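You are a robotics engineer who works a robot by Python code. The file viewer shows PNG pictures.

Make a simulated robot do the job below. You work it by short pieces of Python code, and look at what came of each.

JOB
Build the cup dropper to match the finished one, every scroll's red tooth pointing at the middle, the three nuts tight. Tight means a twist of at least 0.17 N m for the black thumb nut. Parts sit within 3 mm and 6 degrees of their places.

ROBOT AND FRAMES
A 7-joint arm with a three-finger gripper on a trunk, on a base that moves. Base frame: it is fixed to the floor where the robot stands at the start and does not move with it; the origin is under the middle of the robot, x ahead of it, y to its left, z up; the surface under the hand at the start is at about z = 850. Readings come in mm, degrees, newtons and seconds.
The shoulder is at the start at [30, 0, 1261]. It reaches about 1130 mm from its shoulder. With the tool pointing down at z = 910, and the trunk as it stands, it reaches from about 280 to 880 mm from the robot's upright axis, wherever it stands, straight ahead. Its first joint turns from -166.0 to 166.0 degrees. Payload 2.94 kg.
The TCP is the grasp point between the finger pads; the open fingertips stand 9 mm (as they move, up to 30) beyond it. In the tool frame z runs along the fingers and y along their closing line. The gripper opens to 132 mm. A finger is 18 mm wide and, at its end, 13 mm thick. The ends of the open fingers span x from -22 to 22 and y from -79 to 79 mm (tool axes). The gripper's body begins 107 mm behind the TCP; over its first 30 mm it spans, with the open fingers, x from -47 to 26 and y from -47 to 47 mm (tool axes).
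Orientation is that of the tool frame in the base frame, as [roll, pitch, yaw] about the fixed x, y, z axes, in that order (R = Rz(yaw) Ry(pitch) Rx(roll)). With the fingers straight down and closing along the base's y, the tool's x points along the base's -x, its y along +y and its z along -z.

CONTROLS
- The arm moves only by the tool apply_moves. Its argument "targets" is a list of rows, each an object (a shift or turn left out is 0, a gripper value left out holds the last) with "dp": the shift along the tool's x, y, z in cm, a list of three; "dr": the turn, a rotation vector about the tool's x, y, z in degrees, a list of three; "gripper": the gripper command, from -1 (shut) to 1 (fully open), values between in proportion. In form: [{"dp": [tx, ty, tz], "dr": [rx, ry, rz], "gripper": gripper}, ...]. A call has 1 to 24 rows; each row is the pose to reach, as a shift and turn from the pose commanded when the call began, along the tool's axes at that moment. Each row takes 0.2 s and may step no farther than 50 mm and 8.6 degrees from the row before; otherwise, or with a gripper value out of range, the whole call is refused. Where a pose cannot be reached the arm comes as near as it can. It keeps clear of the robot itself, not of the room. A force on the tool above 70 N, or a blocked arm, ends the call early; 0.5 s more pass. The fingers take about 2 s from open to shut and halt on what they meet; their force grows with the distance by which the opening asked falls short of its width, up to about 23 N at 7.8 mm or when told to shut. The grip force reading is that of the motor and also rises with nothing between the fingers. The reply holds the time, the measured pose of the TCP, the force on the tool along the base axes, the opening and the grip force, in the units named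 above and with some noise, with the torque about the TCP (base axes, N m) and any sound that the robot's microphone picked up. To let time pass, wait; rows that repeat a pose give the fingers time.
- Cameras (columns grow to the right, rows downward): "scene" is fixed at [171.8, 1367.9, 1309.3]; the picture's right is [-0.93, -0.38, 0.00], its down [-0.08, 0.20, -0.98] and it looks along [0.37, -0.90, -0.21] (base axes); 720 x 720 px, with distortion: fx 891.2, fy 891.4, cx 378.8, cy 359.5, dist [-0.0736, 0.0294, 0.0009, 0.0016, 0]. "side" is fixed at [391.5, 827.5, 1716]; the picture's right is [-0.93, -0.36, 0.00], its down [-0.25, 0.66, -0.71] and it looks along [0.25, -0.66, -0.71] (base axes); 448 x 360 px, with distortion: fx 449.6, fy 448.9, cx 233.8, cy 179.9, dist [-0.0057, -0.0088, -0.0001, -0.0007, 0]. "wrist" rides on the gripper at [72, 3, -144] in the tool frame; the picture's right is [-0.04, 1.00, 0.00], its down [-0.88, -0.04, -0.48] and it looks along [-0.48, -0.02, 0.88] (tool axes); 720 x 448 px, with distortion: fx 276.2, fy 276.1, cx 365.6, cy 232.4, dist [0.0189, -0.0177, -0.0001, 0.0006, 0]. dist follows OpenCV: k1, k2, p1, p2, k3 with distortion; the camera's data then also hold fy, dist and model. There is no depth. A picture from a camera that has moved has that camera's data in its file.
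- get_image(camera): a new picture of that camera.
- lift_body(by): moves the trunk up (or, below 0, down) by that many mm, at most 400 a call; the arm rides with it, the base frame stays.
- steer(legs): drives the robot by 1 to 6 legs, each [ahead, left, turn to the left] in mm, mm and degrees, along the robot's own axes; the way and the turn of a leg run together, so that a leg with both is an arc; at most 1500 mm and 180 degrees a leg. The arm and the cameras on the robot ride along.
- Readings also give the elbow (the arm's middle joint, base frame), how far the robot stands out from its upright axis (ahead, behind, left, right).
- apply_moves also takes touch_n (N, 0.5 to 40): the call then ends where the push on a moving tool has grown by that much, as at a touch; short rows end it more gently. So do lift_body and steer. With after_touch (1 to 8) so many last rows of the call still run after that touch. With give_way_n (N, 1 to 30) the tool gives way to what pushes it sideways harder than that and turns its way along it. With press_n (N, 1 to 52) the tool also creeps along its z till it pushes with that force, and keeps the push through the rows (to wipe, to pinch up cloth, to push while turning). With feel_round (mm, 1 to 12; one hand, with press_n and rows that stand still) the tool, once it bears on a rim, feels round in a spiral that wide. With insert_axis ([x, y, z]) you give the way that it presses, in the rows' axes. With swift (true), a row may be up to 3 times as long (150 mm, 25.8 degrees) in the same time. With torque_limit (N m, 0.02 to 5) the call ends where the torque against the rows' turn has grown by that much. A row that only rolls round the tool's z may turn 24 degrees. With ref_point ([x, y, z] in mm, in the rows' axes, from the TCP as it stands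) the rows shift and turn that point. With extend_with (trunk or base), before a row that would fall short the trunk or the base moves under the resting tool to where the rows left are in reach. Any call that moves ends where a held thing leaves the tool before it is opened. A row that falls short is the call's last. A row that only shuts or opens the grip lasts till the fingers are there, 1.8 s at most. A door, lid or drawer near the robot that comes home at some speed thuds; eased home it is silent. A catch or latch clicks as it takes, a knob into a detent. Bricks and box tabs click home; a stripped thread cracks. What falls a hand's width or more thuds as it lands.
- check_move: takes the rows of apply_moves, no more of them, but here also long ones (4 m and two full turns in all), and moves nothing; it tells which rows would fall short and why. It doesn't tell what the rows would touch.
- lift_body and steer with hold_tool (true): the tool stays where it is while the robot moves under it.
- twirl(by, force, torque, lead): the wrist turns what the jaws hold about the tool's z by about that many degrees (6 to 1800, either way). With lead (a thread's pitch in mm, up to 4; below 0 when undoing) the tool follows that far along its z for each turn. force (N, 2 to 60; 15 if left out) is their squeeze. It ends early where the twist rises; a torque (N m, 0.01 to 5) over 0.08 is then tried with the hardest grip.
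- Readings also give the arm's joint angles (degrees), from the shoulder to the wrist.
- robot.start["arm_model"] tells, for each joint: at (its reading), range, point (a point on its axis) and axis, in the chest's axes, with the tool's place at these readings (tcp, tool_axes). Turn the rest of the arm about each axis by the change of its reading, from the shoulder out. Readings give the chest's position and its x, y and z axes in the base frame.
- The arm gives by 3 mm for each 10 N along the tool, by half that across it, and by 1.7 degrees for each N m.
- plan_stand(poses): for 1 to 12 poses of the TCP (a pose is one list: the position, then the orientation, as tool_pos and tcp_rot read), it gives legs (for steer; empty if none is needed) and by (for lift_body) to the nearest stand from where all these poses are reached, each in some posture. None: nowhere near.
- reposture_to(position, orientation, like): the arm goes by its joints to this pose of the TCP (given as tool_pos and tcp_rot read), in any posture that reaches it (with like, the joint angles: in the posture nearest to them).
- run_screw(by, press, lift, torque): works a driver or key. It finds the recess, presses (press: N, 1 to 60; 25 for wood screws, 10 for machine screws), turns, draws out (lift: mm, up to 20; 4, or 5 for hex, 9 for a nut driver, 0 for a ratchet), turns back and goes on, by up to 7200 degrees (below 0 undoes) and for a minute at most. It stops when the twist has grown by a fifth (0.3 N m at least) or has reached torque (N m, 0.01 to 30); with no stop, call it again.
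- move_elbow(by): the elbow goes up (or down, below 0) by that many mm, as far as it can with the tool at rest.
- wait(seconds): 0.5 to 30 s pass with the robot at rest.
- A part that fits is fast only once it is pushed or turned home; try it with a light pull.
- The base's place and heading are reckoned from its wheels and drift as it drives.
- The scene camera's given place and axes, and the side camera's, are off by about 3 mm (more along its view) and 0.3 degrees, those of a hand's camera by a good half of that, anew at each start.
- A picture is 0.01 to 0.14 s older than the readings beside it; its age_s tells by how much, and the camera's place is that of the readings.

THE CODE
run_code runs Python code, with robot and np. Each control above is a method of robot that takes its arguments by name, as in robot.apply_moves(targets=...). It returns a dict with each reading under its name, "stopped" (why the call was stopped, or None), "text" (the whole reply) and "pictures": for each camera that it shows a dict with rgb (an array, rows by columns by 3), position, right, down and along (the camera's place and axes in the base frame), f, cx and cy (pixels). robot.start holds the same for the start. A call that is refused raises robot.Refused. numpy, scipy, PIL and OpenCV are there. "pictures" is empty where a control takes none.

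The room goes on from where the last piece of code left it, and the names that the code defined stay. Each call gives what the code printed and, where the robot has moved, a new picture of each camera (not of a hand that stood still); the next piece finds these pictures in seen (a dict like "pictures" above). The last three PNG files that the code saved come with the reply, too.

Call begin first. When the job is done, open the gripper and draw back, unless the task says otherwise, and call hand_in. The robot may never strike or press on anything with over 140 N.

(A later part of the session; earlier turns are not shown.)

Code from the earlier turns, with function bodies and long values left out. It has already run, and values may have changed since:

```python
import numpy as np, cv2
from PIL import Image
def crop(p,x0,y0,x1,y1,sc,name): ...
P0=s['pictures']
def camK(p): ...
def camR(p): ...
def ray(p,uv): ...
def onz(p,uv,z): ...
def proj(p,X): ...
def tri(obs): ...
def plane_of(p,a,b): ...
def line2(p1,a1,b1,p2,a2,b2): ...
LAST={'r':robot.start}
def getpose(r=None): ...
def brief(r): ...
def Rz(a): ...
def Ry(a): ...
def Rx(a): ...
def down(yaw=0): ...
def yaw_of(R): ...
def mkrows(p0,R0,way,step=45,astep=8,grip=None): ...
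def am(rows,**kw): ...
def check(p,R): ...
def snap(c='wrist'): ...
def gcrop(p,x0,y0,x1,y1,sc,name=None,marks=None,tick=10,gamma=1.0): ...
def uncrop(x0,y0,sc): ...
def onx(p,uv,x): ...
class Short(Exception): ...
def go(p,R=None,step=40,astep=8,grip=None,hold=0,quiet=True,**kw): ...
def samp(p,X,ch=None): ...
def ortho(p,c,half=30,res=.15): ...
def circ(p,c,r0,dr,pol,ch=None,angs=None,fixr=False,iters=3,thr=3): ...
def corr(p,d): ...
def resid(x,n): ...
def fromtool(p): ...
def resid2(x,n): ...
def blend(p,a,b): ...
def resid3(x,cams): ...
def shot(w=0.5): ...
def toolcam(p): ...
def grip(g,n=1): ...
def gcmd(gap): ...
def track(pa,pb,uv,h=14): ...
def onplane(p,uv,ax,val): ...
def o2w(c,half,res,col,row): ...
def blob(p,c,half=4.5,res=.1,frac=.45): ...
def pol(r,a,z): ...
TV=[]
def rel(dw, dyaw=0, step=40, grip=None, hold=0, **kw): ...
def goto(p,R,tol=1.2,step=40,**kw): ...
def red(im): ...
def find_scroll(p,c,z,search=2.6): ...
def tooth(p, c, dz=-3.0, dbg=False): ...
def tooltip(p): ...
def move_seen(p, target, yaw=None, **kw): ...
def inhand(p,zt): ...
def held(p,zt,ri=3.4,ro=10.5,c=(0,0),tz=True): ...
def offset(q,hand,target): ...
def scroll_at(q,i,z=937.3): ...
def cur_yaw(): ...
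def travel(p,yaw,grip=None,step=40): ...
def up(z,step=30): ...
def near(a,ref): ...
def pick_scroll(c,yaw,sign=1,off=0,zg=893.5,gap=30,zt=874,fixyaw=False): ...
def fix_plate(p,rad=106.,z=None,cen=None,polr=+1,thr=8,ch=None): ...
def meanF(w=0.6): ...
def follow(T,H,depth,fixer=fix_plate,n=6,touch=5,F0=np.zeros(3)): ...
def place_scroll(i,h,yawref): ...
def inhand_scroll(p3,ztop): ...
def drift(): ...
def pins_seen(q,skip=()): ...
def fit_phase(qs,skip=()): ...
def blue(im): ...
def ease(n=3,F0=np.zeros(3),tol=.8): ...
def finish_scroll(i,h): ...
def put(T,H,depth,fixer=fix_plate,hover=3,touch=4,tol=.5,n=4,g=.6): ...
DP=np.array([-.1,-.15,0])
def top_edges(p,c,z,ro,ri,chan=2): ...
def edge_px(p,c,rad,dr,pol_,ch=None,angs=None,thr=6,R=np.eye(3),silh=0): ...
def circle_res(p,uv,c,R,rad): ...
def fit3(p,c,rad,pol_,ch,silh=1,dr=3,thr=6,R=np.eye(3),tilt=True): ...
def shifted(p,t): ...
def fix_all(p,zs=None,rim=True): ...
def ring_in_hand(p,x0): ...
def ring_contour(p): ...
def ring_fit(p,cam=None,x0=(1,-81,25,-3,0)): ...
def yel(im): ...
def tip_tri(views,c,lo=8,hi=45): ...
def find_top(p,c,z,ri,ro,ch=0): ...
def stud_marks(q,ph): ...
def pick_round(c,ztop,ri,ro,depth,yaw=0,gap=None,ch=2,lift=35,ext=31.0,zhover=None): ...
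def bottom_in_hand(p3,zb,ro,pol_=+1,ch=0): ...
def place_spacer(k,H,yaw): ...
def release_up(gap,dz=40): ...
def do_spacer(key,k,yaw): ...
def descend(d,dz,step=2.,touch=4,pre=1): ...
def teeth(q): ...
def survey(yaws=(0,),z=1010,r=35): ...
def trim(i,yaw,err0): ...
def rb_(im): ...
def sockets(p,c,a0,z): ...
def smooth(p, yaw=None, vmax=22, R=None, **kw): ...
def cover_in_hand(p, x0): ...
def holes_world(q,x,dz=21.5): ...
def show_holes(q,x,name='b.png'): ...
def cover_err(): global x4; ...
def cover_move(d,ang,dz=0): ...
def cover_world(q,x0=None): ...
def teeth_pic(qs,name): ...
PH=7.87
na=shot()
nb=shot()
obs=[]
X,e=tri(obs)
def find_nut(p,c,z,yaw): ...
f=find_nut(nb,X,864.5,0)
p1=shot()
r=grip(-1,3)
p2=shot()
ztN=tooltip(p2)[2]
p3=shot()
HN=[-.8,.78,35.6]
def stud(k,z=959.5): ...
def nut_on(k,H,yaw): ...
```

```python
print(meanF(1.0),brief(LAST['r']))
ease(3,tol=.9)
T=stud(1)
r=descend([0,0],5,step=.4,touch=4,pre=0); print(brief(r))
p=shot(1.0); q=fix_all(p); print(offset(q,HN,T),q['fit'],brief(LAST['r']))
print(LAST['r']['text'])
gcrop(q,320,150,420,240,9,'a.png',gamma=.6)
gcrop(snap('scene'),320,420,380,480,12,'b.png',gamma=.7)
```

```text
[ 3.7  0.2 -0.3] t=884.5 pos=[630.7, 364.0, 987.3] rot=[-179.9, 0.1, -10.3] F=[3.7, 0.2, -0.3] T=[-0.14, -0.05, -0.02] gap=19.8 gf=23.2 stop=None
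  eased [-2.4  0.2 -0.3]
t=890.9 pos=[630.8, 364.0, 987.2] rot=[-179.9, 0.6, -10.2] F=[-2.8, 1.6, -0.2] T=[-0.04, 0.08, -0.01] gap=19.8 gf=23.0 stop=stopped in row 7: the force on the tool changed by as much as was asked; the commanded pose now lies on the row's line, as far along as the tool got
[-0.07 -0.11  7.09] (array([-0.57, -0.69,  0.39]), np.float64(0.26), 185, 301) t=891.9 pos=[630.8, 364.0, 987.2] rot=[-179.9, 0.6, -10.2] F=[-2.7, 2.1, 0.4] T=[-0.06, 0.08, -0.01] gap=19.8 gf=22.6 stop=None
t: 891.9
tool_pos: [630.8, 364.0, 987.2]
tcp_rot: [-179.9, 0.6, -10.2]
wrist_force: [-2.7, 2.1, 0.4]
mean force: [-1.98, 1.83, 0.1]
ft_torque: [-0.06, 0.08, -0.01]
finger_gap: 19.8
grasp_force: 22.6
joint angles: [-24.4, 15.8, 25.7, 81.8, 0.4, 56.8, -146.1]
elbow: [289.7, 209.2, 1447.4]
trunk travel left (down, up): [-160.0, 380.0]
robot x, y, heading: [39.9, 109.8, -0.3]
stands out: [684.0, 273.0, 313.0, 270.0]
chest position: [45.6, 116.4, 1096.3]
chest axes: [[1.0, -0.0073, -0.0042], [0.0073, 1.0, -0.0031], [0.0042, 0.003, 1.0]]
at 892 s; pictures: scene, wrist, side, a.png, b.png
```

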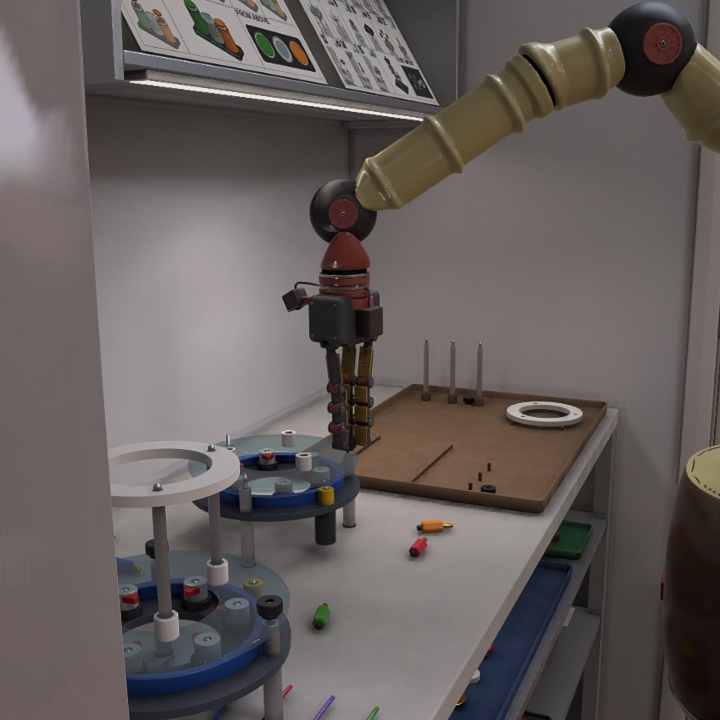

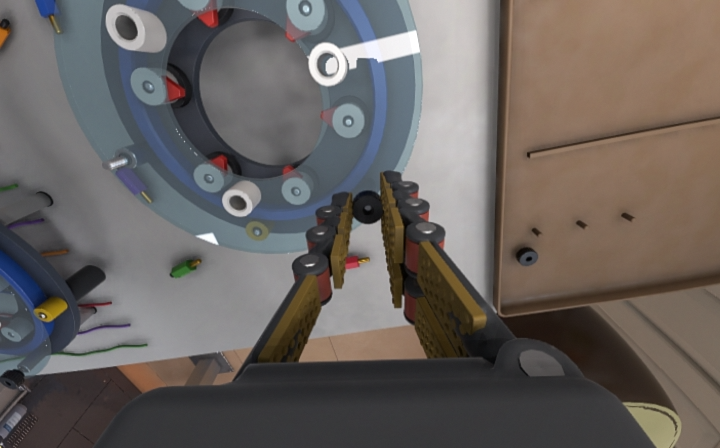

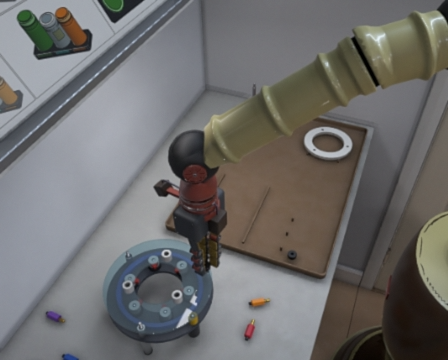

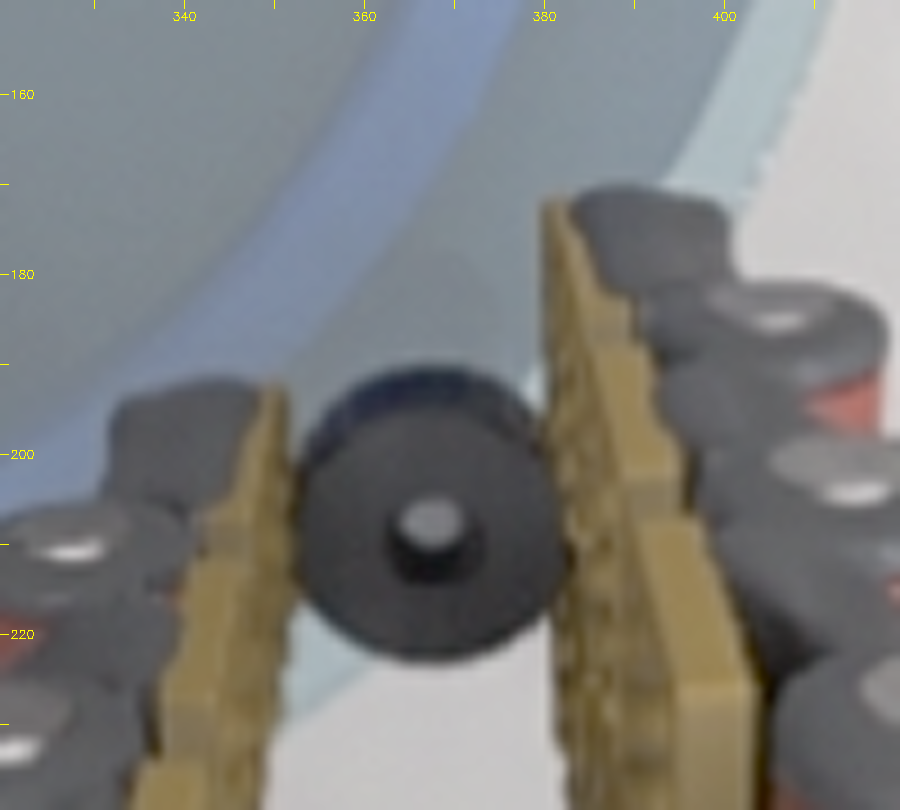

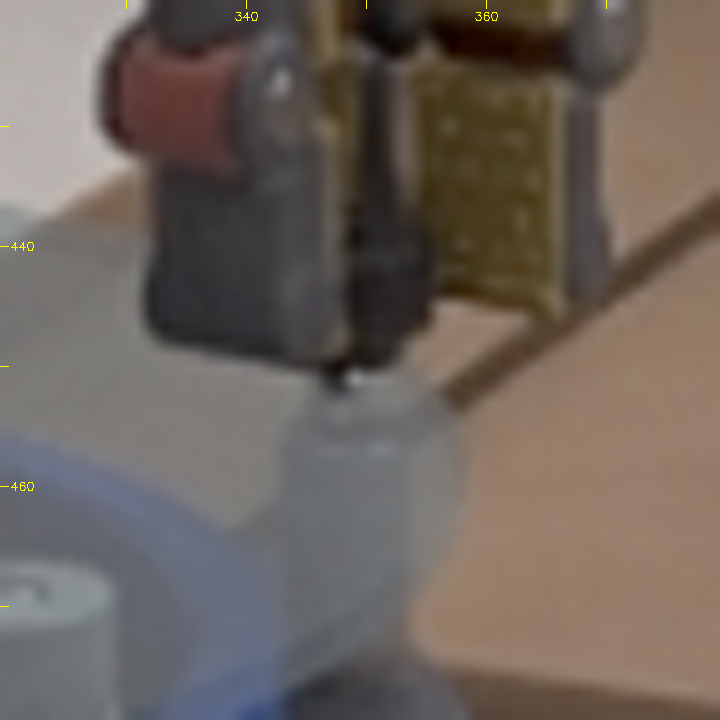

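```python
def nut_z(q,k):
    # height of the nut's top, from where its bore shows on the stud's axis
    best=None
    for z in (962,965,968):
        c=stud(k,z); c1,r1,e1,q1=circ(q,c,10.6,2.0,+1,ch=2,thr=4)
        if best is None or q1>best[2]: best=(c1,r1,q1)
    X,e=None,None
    d=ray(q,proj(q,best[0]))[0]; o=np.array(q['position']); s=stud(k)
    t=((s[:2]-o[:2])@d[:2])/(d[:2]@d[:2]); P=o+t*d
    return round(P[2],2),round(float(np.linalg.norm(P[:2]-s[:2])),2),round(best[1],2),round(best[2],2)
sc_a=snap('scene'); z0=tooltip(q)[2]
r=robot.twirl(by=360,force=14,torque=0.1,lead=1.0); LAST['r']=r; print(r['text'])
p=shot(); q=fix_all(p); print(q['fit'],tooltip(q),z0,cur_yaw())
sc_b=snap('scene')
Image.fromarray(np.hstack([gcrop(s_,325,425,375,475,12,gamma=.7) for s_ in (sc_a,sc_b)])).save('b.png')
gcrop(q,320,150,420,240,9,'a.png',gamma=.6,marks=[proj(q,stud(1,z)) for z in (961.5,966.5)])
```

```text
t: 908.7
tool_pos: [629.7, 362.5, 985.9]
tcp_rot: [-179.8, 0.1, 169.4]
wrist_force: [0.7, 0.0, 0.3]
mean force: [-0.36, 0.47, 0.09]
ft_torque: [0.02, 0.0, -0.02]
finger_gap: 30.4
grasp_force: 0.0
joint angles: [-24.6, 15.5, 25.9, 82.2, -0.1, 56.3, 34.8]
elbow: [286.9, 210.7, 1452.5]
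trunk travel left (down, up): [-160.0, 380.0]
robot x, y, heading: [39.9, 109.8, -0.3]
stands out: [649.0, 273.0, 314.0, 270.0]
chest position: [46.0, 116.1, 1096.3]
chest axes: [[1.0, -0.0073, -0.0046], [0.0073, 1.0, -0.0028], [0.0046, 0.0027, 1.0]]
fingers rolled: 360.0
strokes: 3
(array([-0.57, -0.55,  0.13]), np.float64(0.15), 180, 269) [628.92 361.61 986.6 ] 988.0007613618334 -10.600000000000009
at 909 s; pictures: scene, wrist, side, b.png, a.png
```

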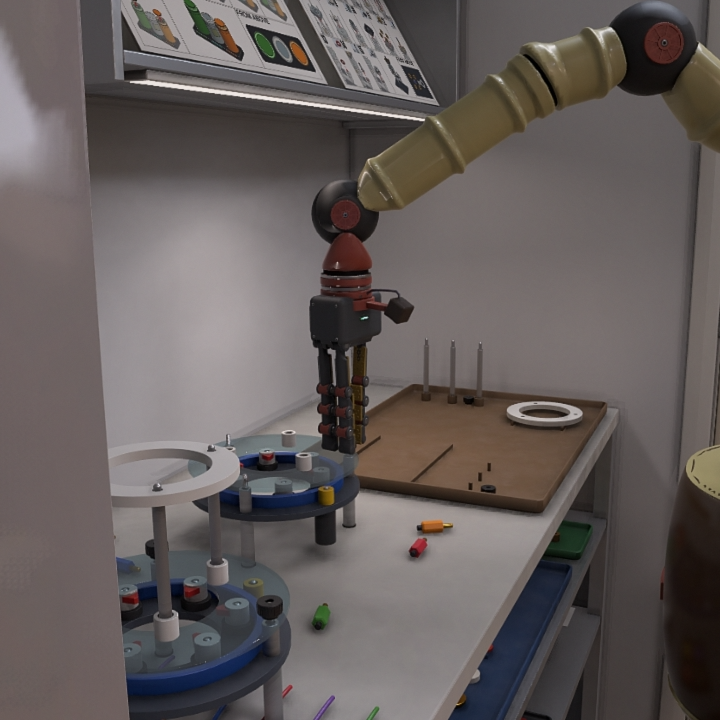

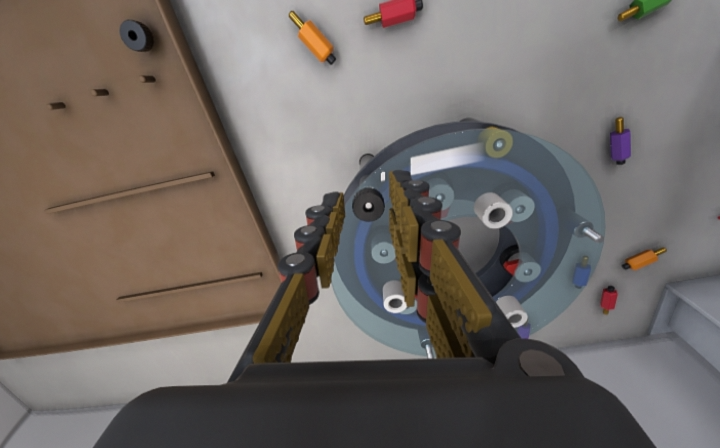

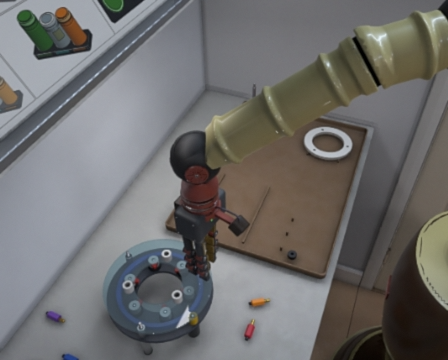

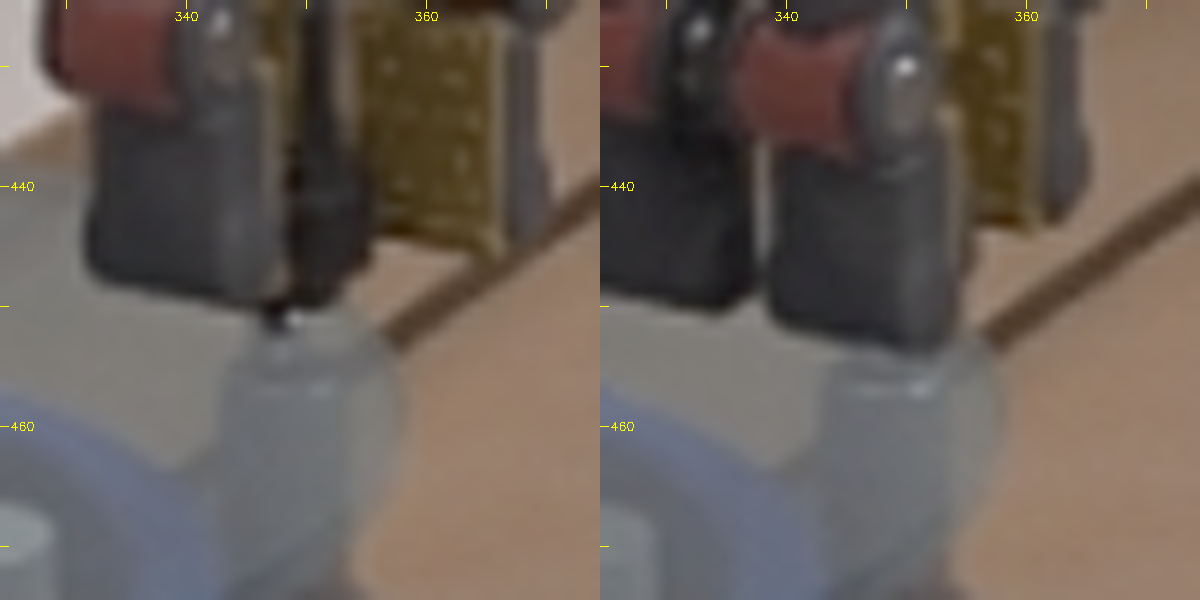

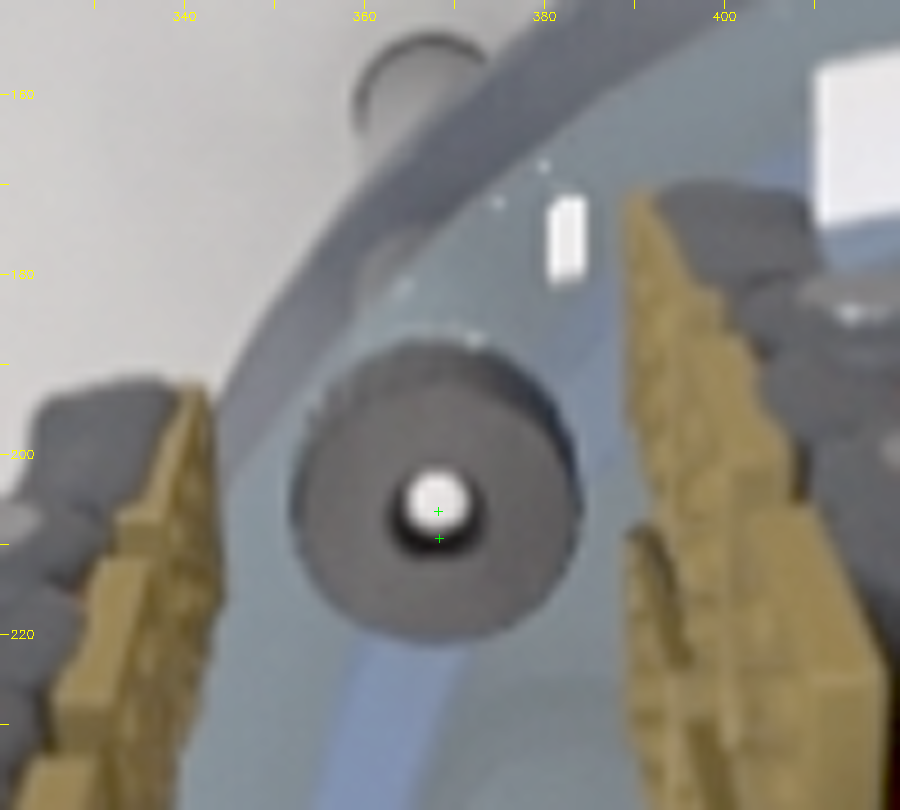

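```python
r=robot.twirl(by=1440,force=14,torque=0.24,lead=1.0); LAST['r']=r; print(r['text'])
p=shot(); q=fix_all(p); print(q['fit'],tooltip(q),cur_yaw())
gcrop(q,320,150,420,240,9,'a.png',gamma=.6,marks=[proj(q,stud(1,z)) for z in (961.5,966.5)])
gcrop(snap('scene'),325,425,375,475,12,'b.png',gamma=.7)
```

```text
t: 962.7
tool_pos: [629.3, 363.2, 984.7]
tcp_rot: [-179.6, -0.9, 165.9]
wrist_force: [-0.6, -0.3, 0.7]
mean force: [-0.29, -0.52, 0.14]
ft_torque: [-0.03, -0.02, 0.01]
finger_gap: 29.1
grasp_force: 0.1
joint angles: [-24.5, 15.9, 26.0, 81.6, 0.3, 57.0, 37.9]
elbow: [289.6, 210.9, 1447.4]
trunk travel left (down, up): [-160.0, 380.0]
robot x, y, heading: [39.9, 109.8, -0.3]
stands out: [652.0, 273.0, 314.0, 270.0]
chest position: [46.0, 116.1, 1096.3]
chest axes: [[1.0, -0.0073, -0.0046], [0.0073, 1.0, -0.0028], [0.0046, 0.0027, 1.0]]
fingers rolled: 705.0
strokes: 7
stopped: it turns too hard, or the strokes slip, at about 0.18 N m
(array([-0.25, -0.55, -0.06]), np.float64(0.11), 172, 283) [628.3  362.22 984.86] -14.099999999999998
at 963 s; pictures: scene, wrist, side, a.png, b.png
```

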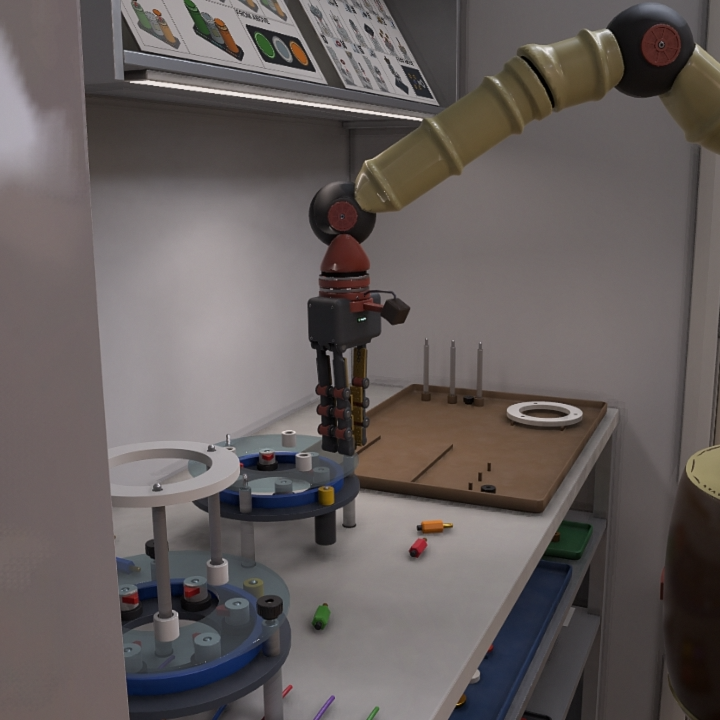

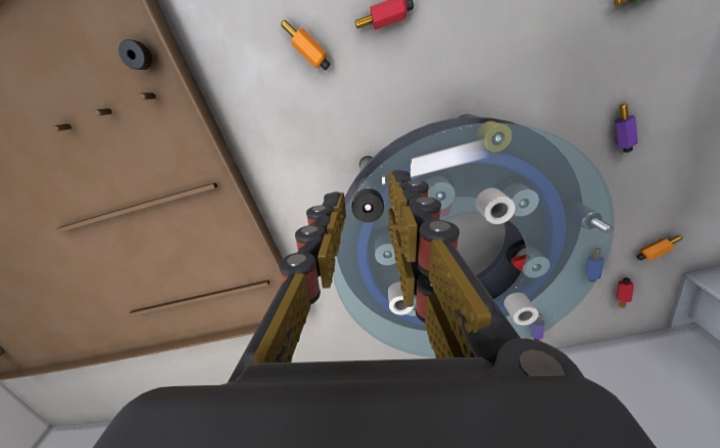

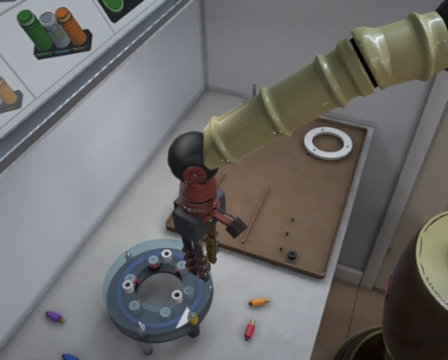

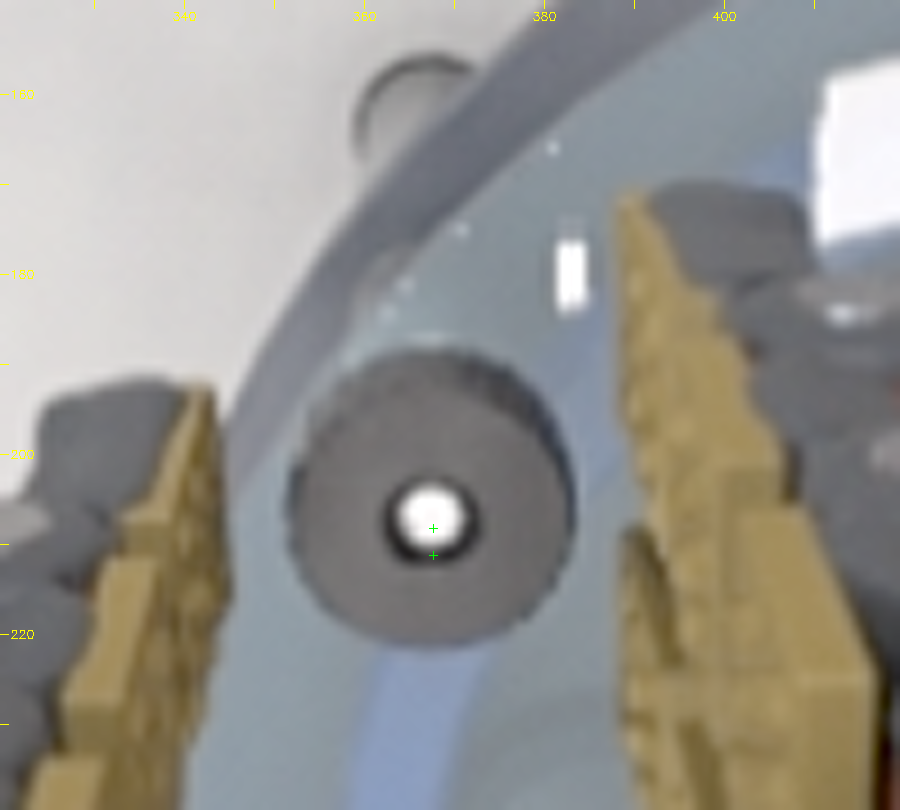

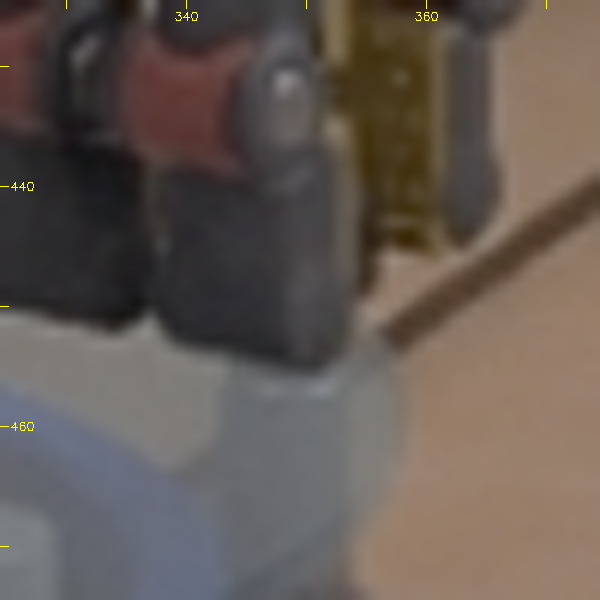

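```python
def meanT(n=8):
    T_=[];F_=[]
    for i in range(n):
        r=robot.wait(seconds=.5); T_.append(r['ft_torque']); F_.append(r['wrist_force'])
    LAST['r']=r; T_=np.array(T_)
    return T_[:,2].mean().round(3),(T_[:,2].std()/np.sqrt(n)).round(3),np.mean(F_,0)
def nut_xy(p,z=961.):
    tc=toolcam(p); c,r_,e,qq=circ(tc,[0,.8,tooltip(p)[2]-z],10.6,2.5,+1,ch=2,thr=4,angs=np.arange(100,261,4),fixr=True)
    return c,qq
def centre_on_nut(k,yaw,ztcp,gap=29):
    T=stud(k,961); H=[0,.8,ztcp-961]
    p0=getpose()[0]; travel([p0[0],p0[1],p0[2]],yaw,grip=gcmd(gap))
    for it in range(3):
        p=shot(); q=fix_all(p); d=offset(q,H,T); print('  centre',d,nut_xy(q),q['fit'])
        if np.hypot(d[0],d[1])<.45 and abs(d[2])<.8: break
        p0,R0=getpose(); am(mkrows(p0,R0,[(p0+d*[.6,.6,.9],down(yaw))],step=2),touch_n=5)
    return q
def turn_rows(deg,n,ecc=(0,.8)):
    e=np.array([ecc[0],ecc[1],0.]); rows=[]
    for i in range(1,n+1):
        a=deg*i/n; d=e-Rz(a)@e
        rows.append({'dp':[float(d[0]/10),float(d[1]/10),0.],'dr':[0.,0.,float(a)]})
    return rows
q=centre_on_nut(1,150,981.5)
print('baseline',meanT(10))
grip(-1,4); print(brief(LAST['r'])); print('gripped',meanT(6))
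for i in range(6):
    r=am(turn_rows(3,3)); print(i,r['ft_torque'][2],r['wrist_force'],r['finger_gap'],r['stopped'],[l for l in r['text'].split('\n') if 'sound' in l or 'crack' in l or 'click' in l],meanT(5))
```

```text
centre [ 0.47 -0.69 -4.7 ] (array([ 0.85,  0.88, 25.2 ]), 1.0) (array([ 0.13, -0.65,  0.6 ]), np.float64(0.26), 229, 354)
  centre [-0.07  0.34 -0.38] (array([ 0.03,  0.27, 20.88]), 1.0) (array([ 0.42, -0.36,  0.47]), np.float64(0.16), 227, 355)
baseline (np.float64(-0.002), np.float64(0.005), array([-0.15, -0.16,  0.03]))
t=977.1 pos=[628.4, 364.0, 981.0] rot=[179.7, -0.1, -30.0] F=[-1.2, -2.4, -0.1] T=[-0.04, 0.07, 0.01] gap=18.9 gf=23.2 stop=None
gripped (np.float64(-0.012), np.float64(0.014), array([-1.5 , -2.67, -0.25]))
0 0.15 [-3.4, 0.2, 0.3] 18.9 None [] (np.float64(0.02), np.float64(0.012), array([-2.54,  1.3 , -0.1 ]))
1 0.14 [-1.5, 2.2, -0.4] 18.9 None [] (np.float64(0.032), np.float64(0.012), array([-3.24,  1.5 , -0.  ]))
2 0.18 [-2.2, -0.4, -0.8] 18.9 None [] (np.float64(0.034), np.float64(0.016), array([-1.92, -2.3 ,  0.3 ]))
3 0.12 [-0.4, -3.3, 0.2] 18.9 None [] (np.float64(0.006), np.float64(0.015), array([-1.14, -2.7 ,  0.28]))
4 0.16 [-1.3, -2.9, -0.1] 18.9 None [] (np.float64(0.034), np.float64(0.01), array([-0.8 , -3.18, -0.3 ]))
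5 0.22 [-1.2, -2.8, -0.2] 18.9 None [] (np.float64(0.03), np.float64(0.015), array([-0.86, -2.96, -0.18]))
at 1001 s; pictures: scene, wrist, side
```

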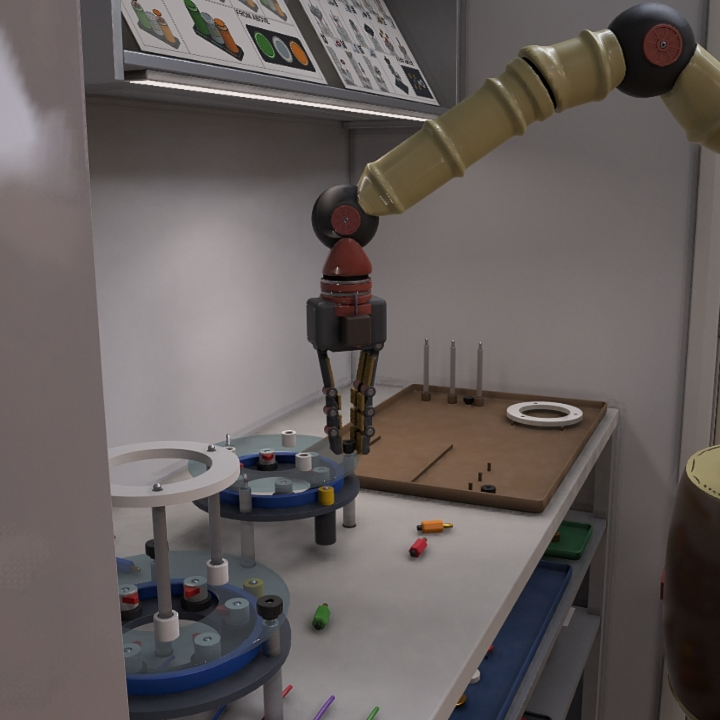

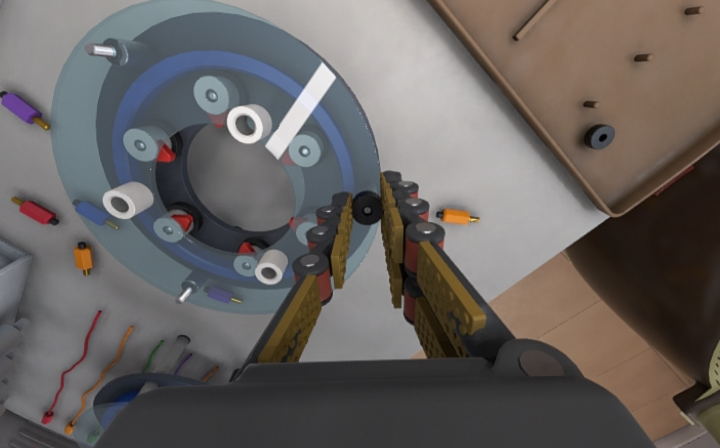

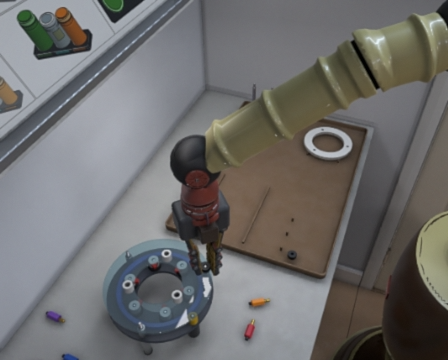

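```python
def probe(lim,deg=16,n=8):
    y0=cur_yaw(); r=am(turn_rows(deg,n),torque_limit=lim)
    extra=[l for l in r['text'].split('\n') if not any(l.startswith(s) for s in ('t:','tool_pos','tcp_rot','wrist_force','ft_t','finger','grasp','joint','elbow','trunk','robot','stands','chest','mean'))]
    print('limit',lim,'turned',round(y0-cur_yaw(),1),'Tz',r['ft_torque'][2],'F',r['wrist_force'],'gap',r['finger_gap'],extra)
    robot.wait(seconds=1.5); LAST['r']=robot.wait(seconds=.5)
    return r
for lim in (.16,.19,.22):
    probe(lim)
p=shot(); q=fix_all(p); print(q['fit'],cover_world(q))
```

```text
limit 0.16 turned 0.9 Tz -0.05 F [-2.7, 0.0, -0.5] gap 18.9 ['stopped in row 2: the torque grew by the amount asked; the commanded pose is now the measured one']
limit 0.19 turned 1.7 Tz -0.11 F [-1.5, 1.5, 0.5] gap 18.9 ['stopped in row 3: the torque grew by the amount asked; the commanded pose is now the measured one']
limit 0.22 turned 15.4 Tz 0.23 F [-1.2, 1.2, 0.1] gap 18.9 []
(array([-0.05, -0.24,  0.68]), np.float64(0.32), 195, 300) (array([704.75, 422.67, 964.99,   0.05,  -0.29,  37.81]), [59, 15, 60])
at 1012 s; pictures: scene, wrist, side
```

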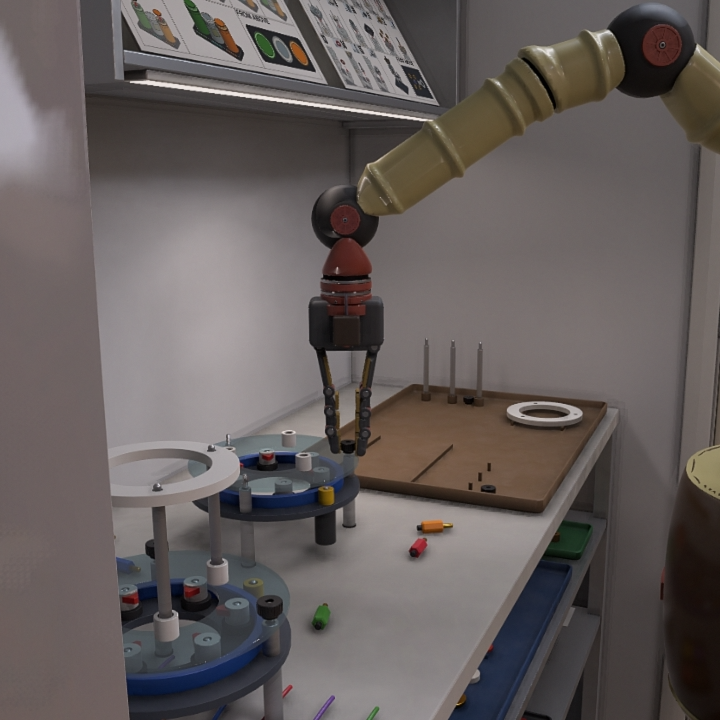

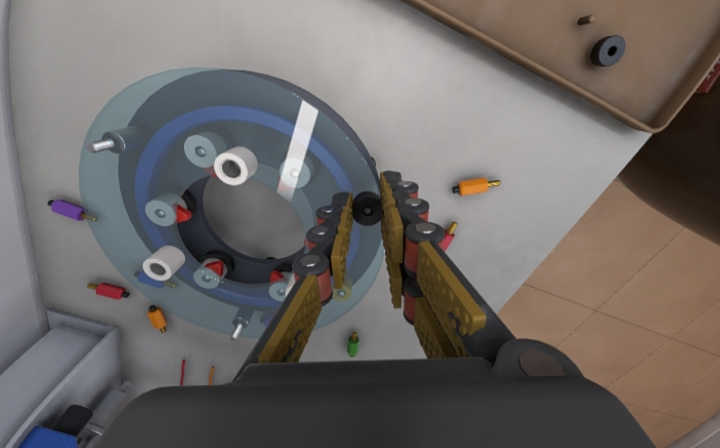

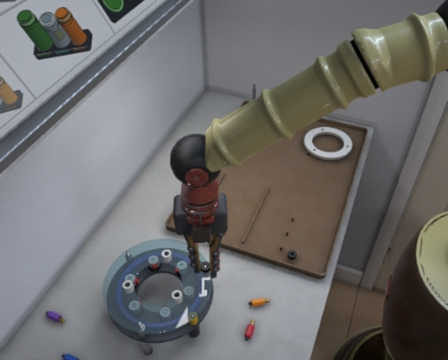

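```python
vals=[]
for i in range(8):
    r=am(turn_rows(8,3),torque_limit=.32); vals.append(r['ft_torque'][2]); print(r['ft_torque'][2],r['wrist_force'],r['finger_gap'],r['grasp_force'],r['stopped'])
print(np.mean(vals))
for lim in (.2,.21):
    robot.wait(seconds=2); probe(lim)
print(LAST['r']['text'])
```

```text
0.18 [0.2, 1.4, 0.4] 18.9 22.8 None
0.25 [2.0, 0.8, 0.5] 18.9 22.3 None
0.27 [2.7, 1.9, 0.5] 18.9 23.5 None
0.2 [2.4, 1.9, 0.3] 18.9 22.5 None
0.18 [1.8, 1.0, 0.7] 18.9 23.0 None
0.22 [1.1, -1.7, 0.3] 19.4 22.4 None
0.19 [-0.5, -3.8, -0.1] 19.2 22.8 None
0.24 [-2.5, -1.4, 0.0] 19.2 23.3 None
0.21625
limit 0.2 turned 1.3 Tz -0.08 F [-1.0, 1.0, -0.4] gap 19.2 ['stopped in row 2: the torque grew by the amount asked; the commanded pose is now the measured one']
limit 0.21 turned 1.1 Tz -0.17 F [-0.1, -2.0, -0.8] gap 19.2 ['stopped in row 2: the torque grew by the amount asked; the commanded pose is now the measured one']
t: 1028.9
tool_pos: [629.3, 362.9, 979.4]
tcp_rot: [180.0, -0.4, -131.7]
wrist_force: [-0.6, -2.7, 1.2]
mean force: [-0.94, -3.09, -0.13]
ft_torque: [0.12, 0.01, 0.03]
finger_gap: 19.2
grasp_force: 22.9
joint angles: [-24.8, 15.9, 26.4, 81.9, -0.3, 56.1, -23.8]
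elbow: [292.9, 210.5, 1448.4]
trunk travel left (down, up): [-160.0, 380.0]
robot x, y, heading: [39.9, 109.8, -0.3]
stands out: [649.0, 273.0, 316.0, 270.0]
chest position: [44.6, 115.2, 1095.0]
chest axes: [[1.0, -0.0073, -0.0045], [0.0073, 1.0, -0.0023], [0.0045, 0.0022, 1.0]]
at 1029 s; pictures: scene, wrist, side
```

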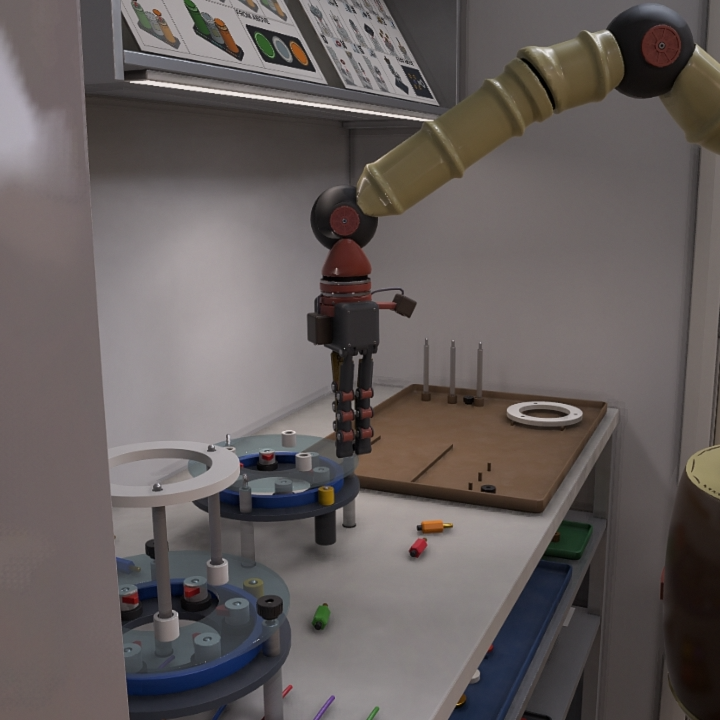

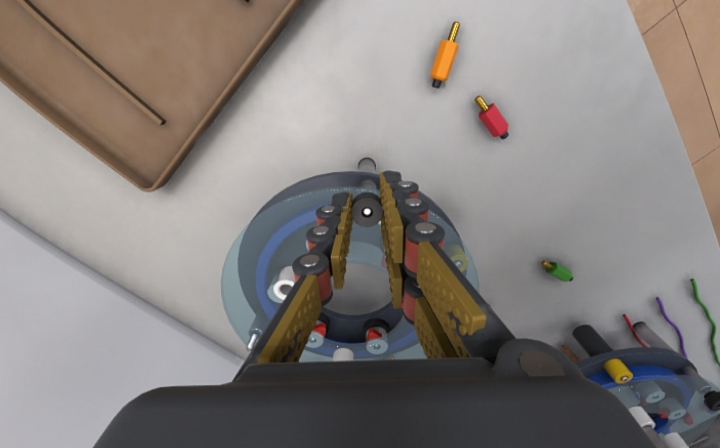

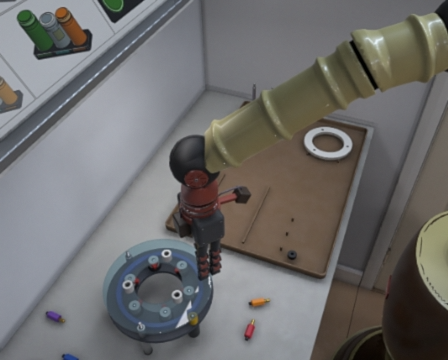

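```python
def snug(n=4,deg=8):
    v=[]
    for i in range(n):
        r=am(turn_rows(deg,3)); v.append(r['ft_torque'][2])
        assert not r['stopped']
    print('  twist',v,'mean',round(np.mean(v),3),'F',r['wrist_force'],'gap',r['finger_gap'])
    LAST['r']=robot.wait(seconds=1.5); return np.mean(v)
snug(4)
grip(gcmd(30),3); rel([0,0,30],step=8); up(1020)
gcrop(snap('scene'),325,425,375,475,12,'b.png',gamma=.7)
def pick_nut(c,yaw,gap=31,approach=None):
    goto([c[0],c[1],908],down(yaw),step=20)
    p=shot(); f=find_nut(p,c,865.3,yaw); print(f,tooltip(p)); assert f[2]>.7
    r=move_seen(p,[f[0][0],f[0][1],895],step=4,touch_n=5); assert not r['stopped']
    p=shot(); f=find_nut(p,f[0],865.3,yaw); print(f,tooltip(p))
    d=np.array([f[0][0],f[0][1],887.3])-tooltip(p)
    r=descend(d*.7,-d[2],step=2,touch=5); print(brief(r)); assert not r['stopped']
    r=grip(-1,3); p2=shot(); z=tooltip(p2)[2]; print(brief(LAST['r']),z)
    rel([0,0,25],step=8); p3=shot()
    f=find_nut(toolcam(p3),[0,.8],z-865.3,0); print('in hand',f)
    gcrop(p3,325,160,410,250,7,'a.png',gamma=.6)
    return [float(np.clip(f[0][0],-1.5,1.5))*.8,.8,z-851.5]
travel([482,206,990],0,grip=gcmd(31)); go([482,206,940],down(0))
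HN=pick_nut([482.5,205],0)
```

```text
twist [0.28, 0.3, 0.3, 0.24] mean 0.28 F [-0.9, 1.6, -0.1] gap 19.2
(array([483.42, 205.54, 865.3 ]), np.float64(3.53), 1.0) [482.79 204.74 908.62]
(array([482.28, 204.98, 865.3 ]), np.float64(3.49), 1.0) [483.63 203.65 894.06]
t=1046.1 pos=[482.8, 205.8, 887.7] rot=[180.0, 0.1, -179.9] F=[0.2, -1.5, 1.5] T=[0.01, -0.01, 0.0] gap=29.8 gf=0.1 stop=None
t=1048.2 pos=[483.2, 205.9, 887.2] rot=[180.0, 0.1, -179.9] F=[-0.1, 0.3, -0.4] T=[0.01, -0.01, -0.01] gap=19.7 gf=22.8 stop=None 887.3881904120465
in hand (array([ 0.86,  0.23, 22.09]), np.float64(3.62), 0.88)
at 1050 s; pictures: scene, wrist, side, b.png, a.png
```

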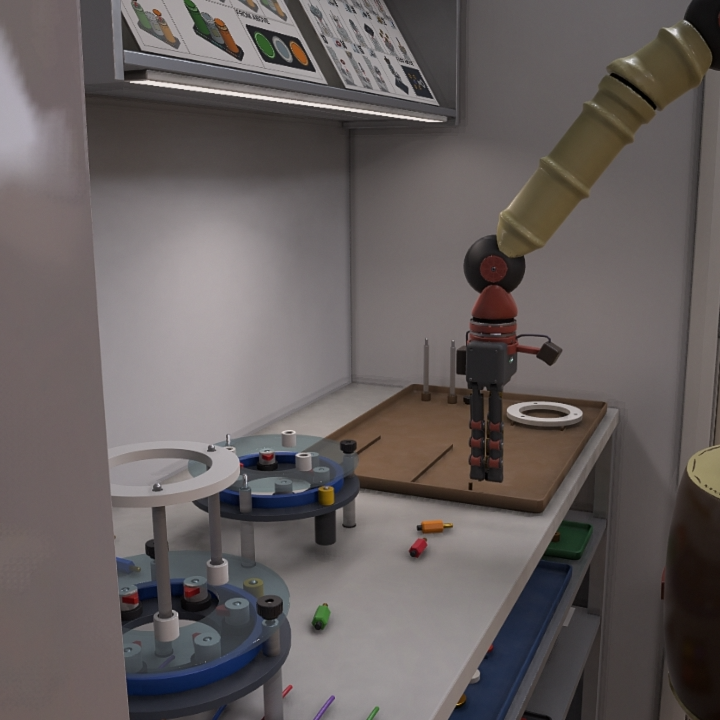

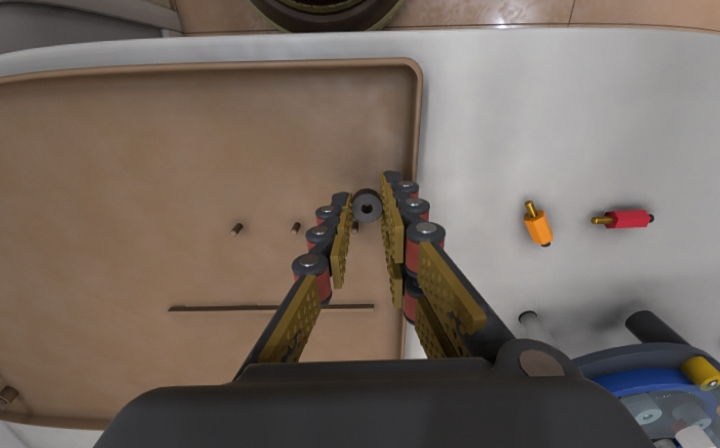

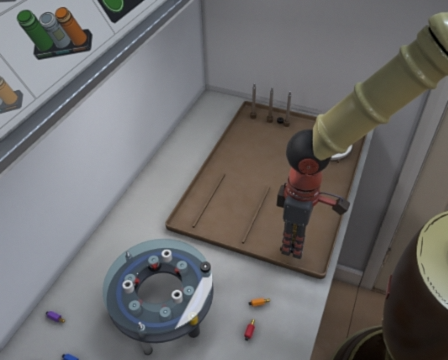

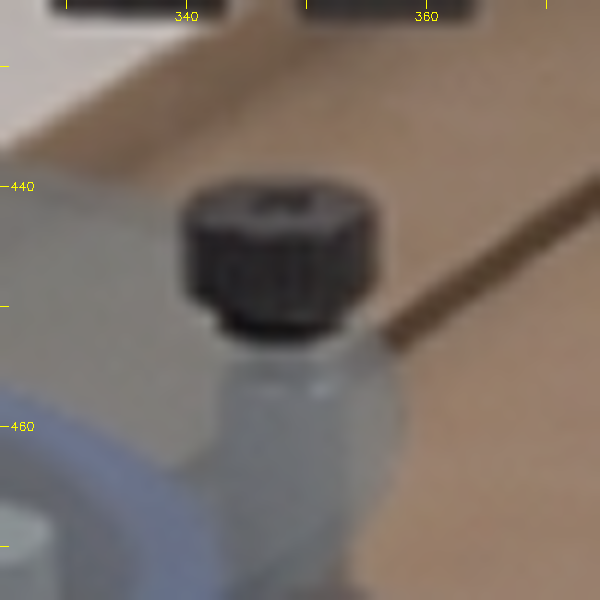

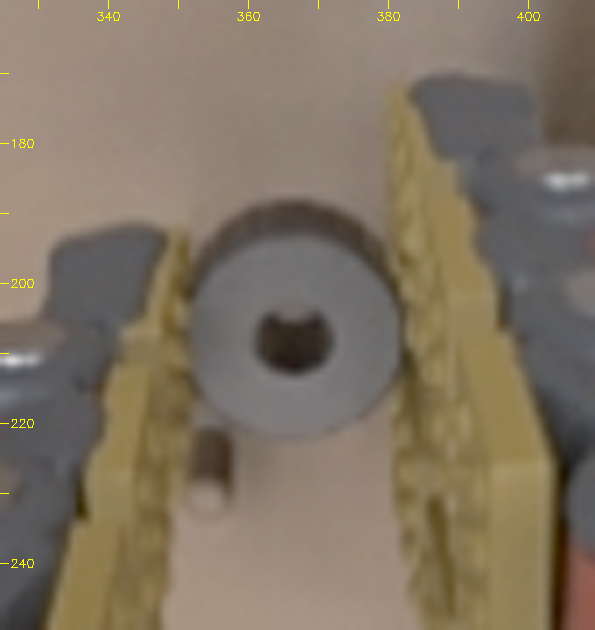

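```python
HN=[.7,.35,35.9]
d,q=nut_on(0,HN,110)
if d[2]<5.5: d,q=follow(stud(0),HN,8.5,fixer=fix_all,n=3,touch=4)
print(d,brief(LAST['r']))
gcrop(q,320,150,420,240,9,'a.png',gamma=.6)
```

```text
(array([-0.04,  0.32, -0.94]), np.float64(0.0), 210, 251)
  off [ 1.22  0.83 -6.62] (array([-0.07,  0.32, -0.89]), np.float64(-0.02), 216, 253)
  off [ 1.76  0.73 -3.09] (array([ 0.28, -0.52, -0.53]), np.float64(0.04), 212, 247)
  off [ 1.78  0.7  -3.08] (array([ 0.33, -0.48, -0.54]), np.float64(0.01), 207, 249)
  off [ 0.04  0.17 -3.99] (array([ 0.18, -0.69, -0.09]), np.float64(0.01), 211, 248)
  in [-0.39  0.2   8.37] t=1065.0 pos=[691.3, 517.2, 986.6] rot=[-180.0, 0.0, -70.0] F=[2.7, -1.0, -2.3] T=[-0.01, -0.09, -0.07] gap=19.0 gf=23.3 stop=None stopped in row 14: the force on the tool changed by as much as was asked; the commanded pose now lies on the row's line, as far along as the tool got
[-0.39  0.2   8.37] t=1065.0 pos=[691.3, 517.2, 986.6] rot=[-180.0, 0.0, -70.0] F=[2.7, -1.0, -2.3] T=[-0.01, -0.09, -0.07] gap=19.0 gf=23.3 stop=None
at 1065 s; pictures: scene, wrist, side, a.png
```

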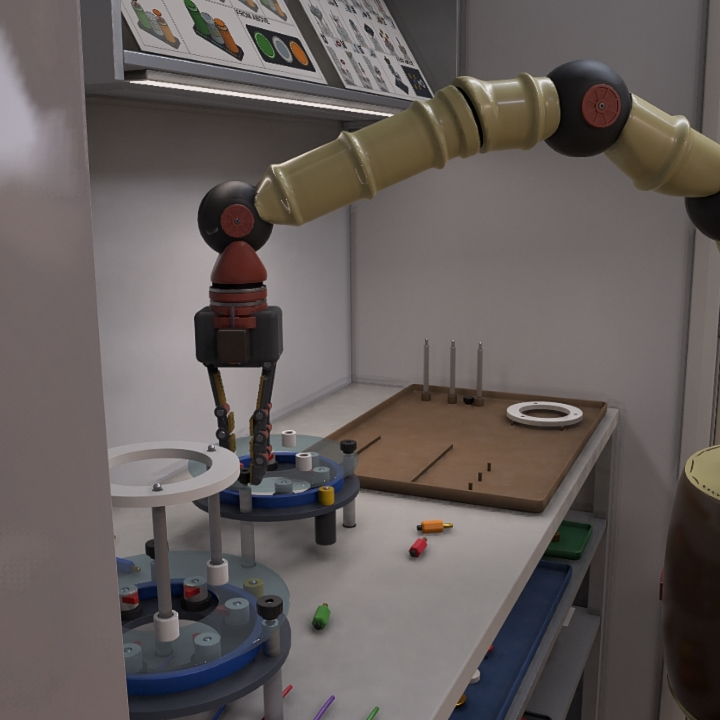

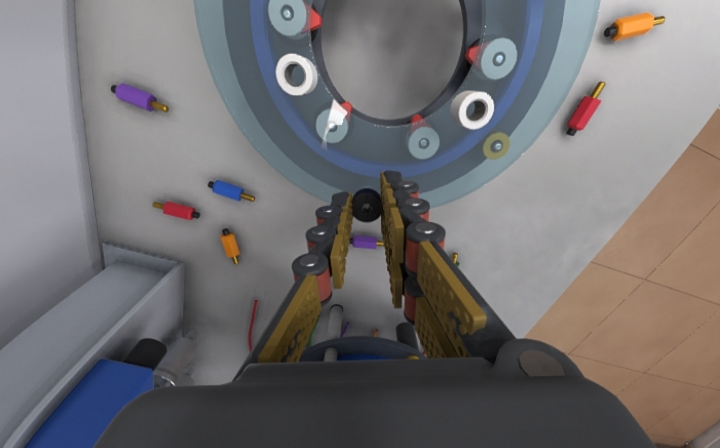

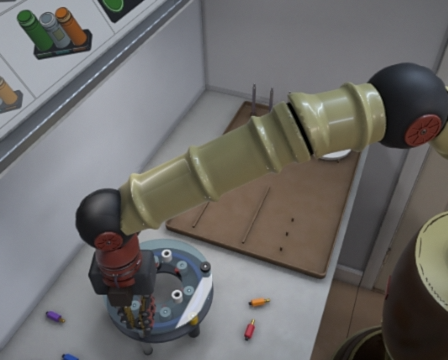

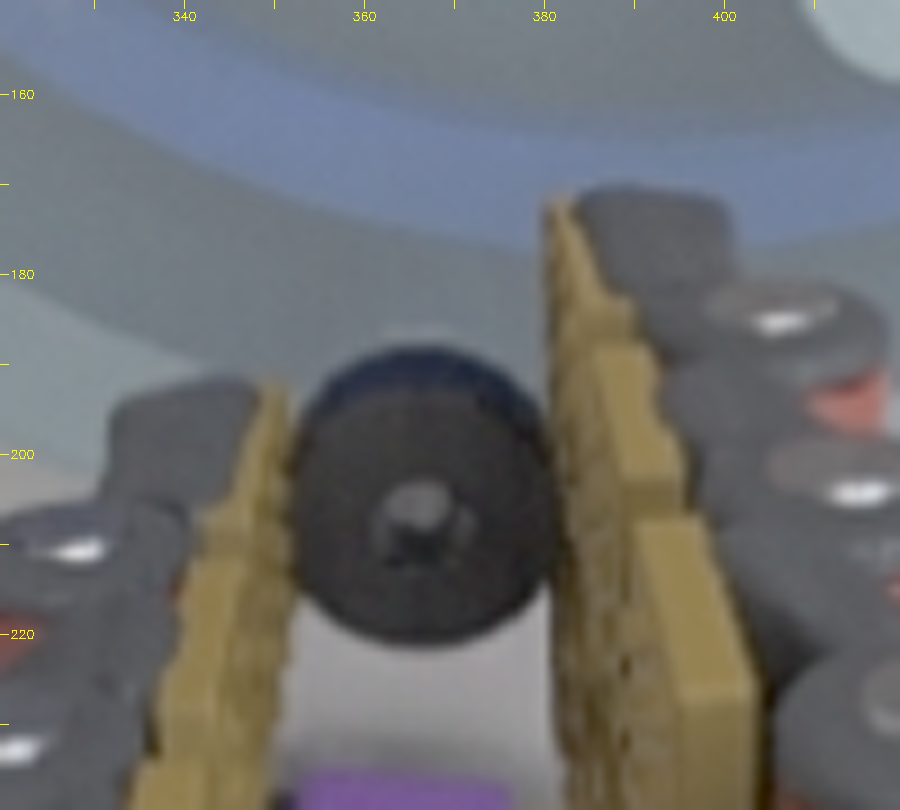

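```python
def tighten(k,yaw):
    q=centre_on_nut(k,yaw,981.8)
    grip(-1,4); print(brief(LAST['r']))
    m=[snug(4) for i in range(2)]
    if m[-1]<.21 or m[-1]>m[0]+.04: m.append(snug(4))
    p=shot(); q=fix_all(p); print('  tcp',tooltip(q),q['fit'],brief(LAST['r']))
    grip(gcmd(30),3)
    p=shot(); q=fix_all(p); rel([0,0,30],step=8); return q
r=robot.twirl(by=1440,force=14,torque=0.24,lead=1.0); LAST['r']=r; print(r['text'][r['text'].find('fingers rolled'):],brief(r))
p=shot(); q=fix_all(p); print(q['fit'],tooltip(q),cur_yaw())
gcrop(q,320,150,420,240,9,'a.png',gamma=.6,marks=[proj(q,stud(0,z)) for z in (961.5,966.5)])
```

```text
fingers rolled: 1090.0
strokes: 8
stopped: it turns too hard, or the strokes slip, at about 0.23 N m t=1129.3 pos=[691.0, 517.3, 982.5] rot=[179.9, -0.6, 88.9] F=[0.1, 0.3, 0.0] T=[-0.03, -0.01, 0.01] gap=30.4 gf=0.0 stop=it turns too hard, or the strokes slip, at about 0.23 N m
(array([-0.3 , -1.4 , -0.41]), np.float64(0.7), 137, 189) [690.42 516.25 982.14] -91.1
at 1130 s; pictures: scene, wrist, side, a.png
```

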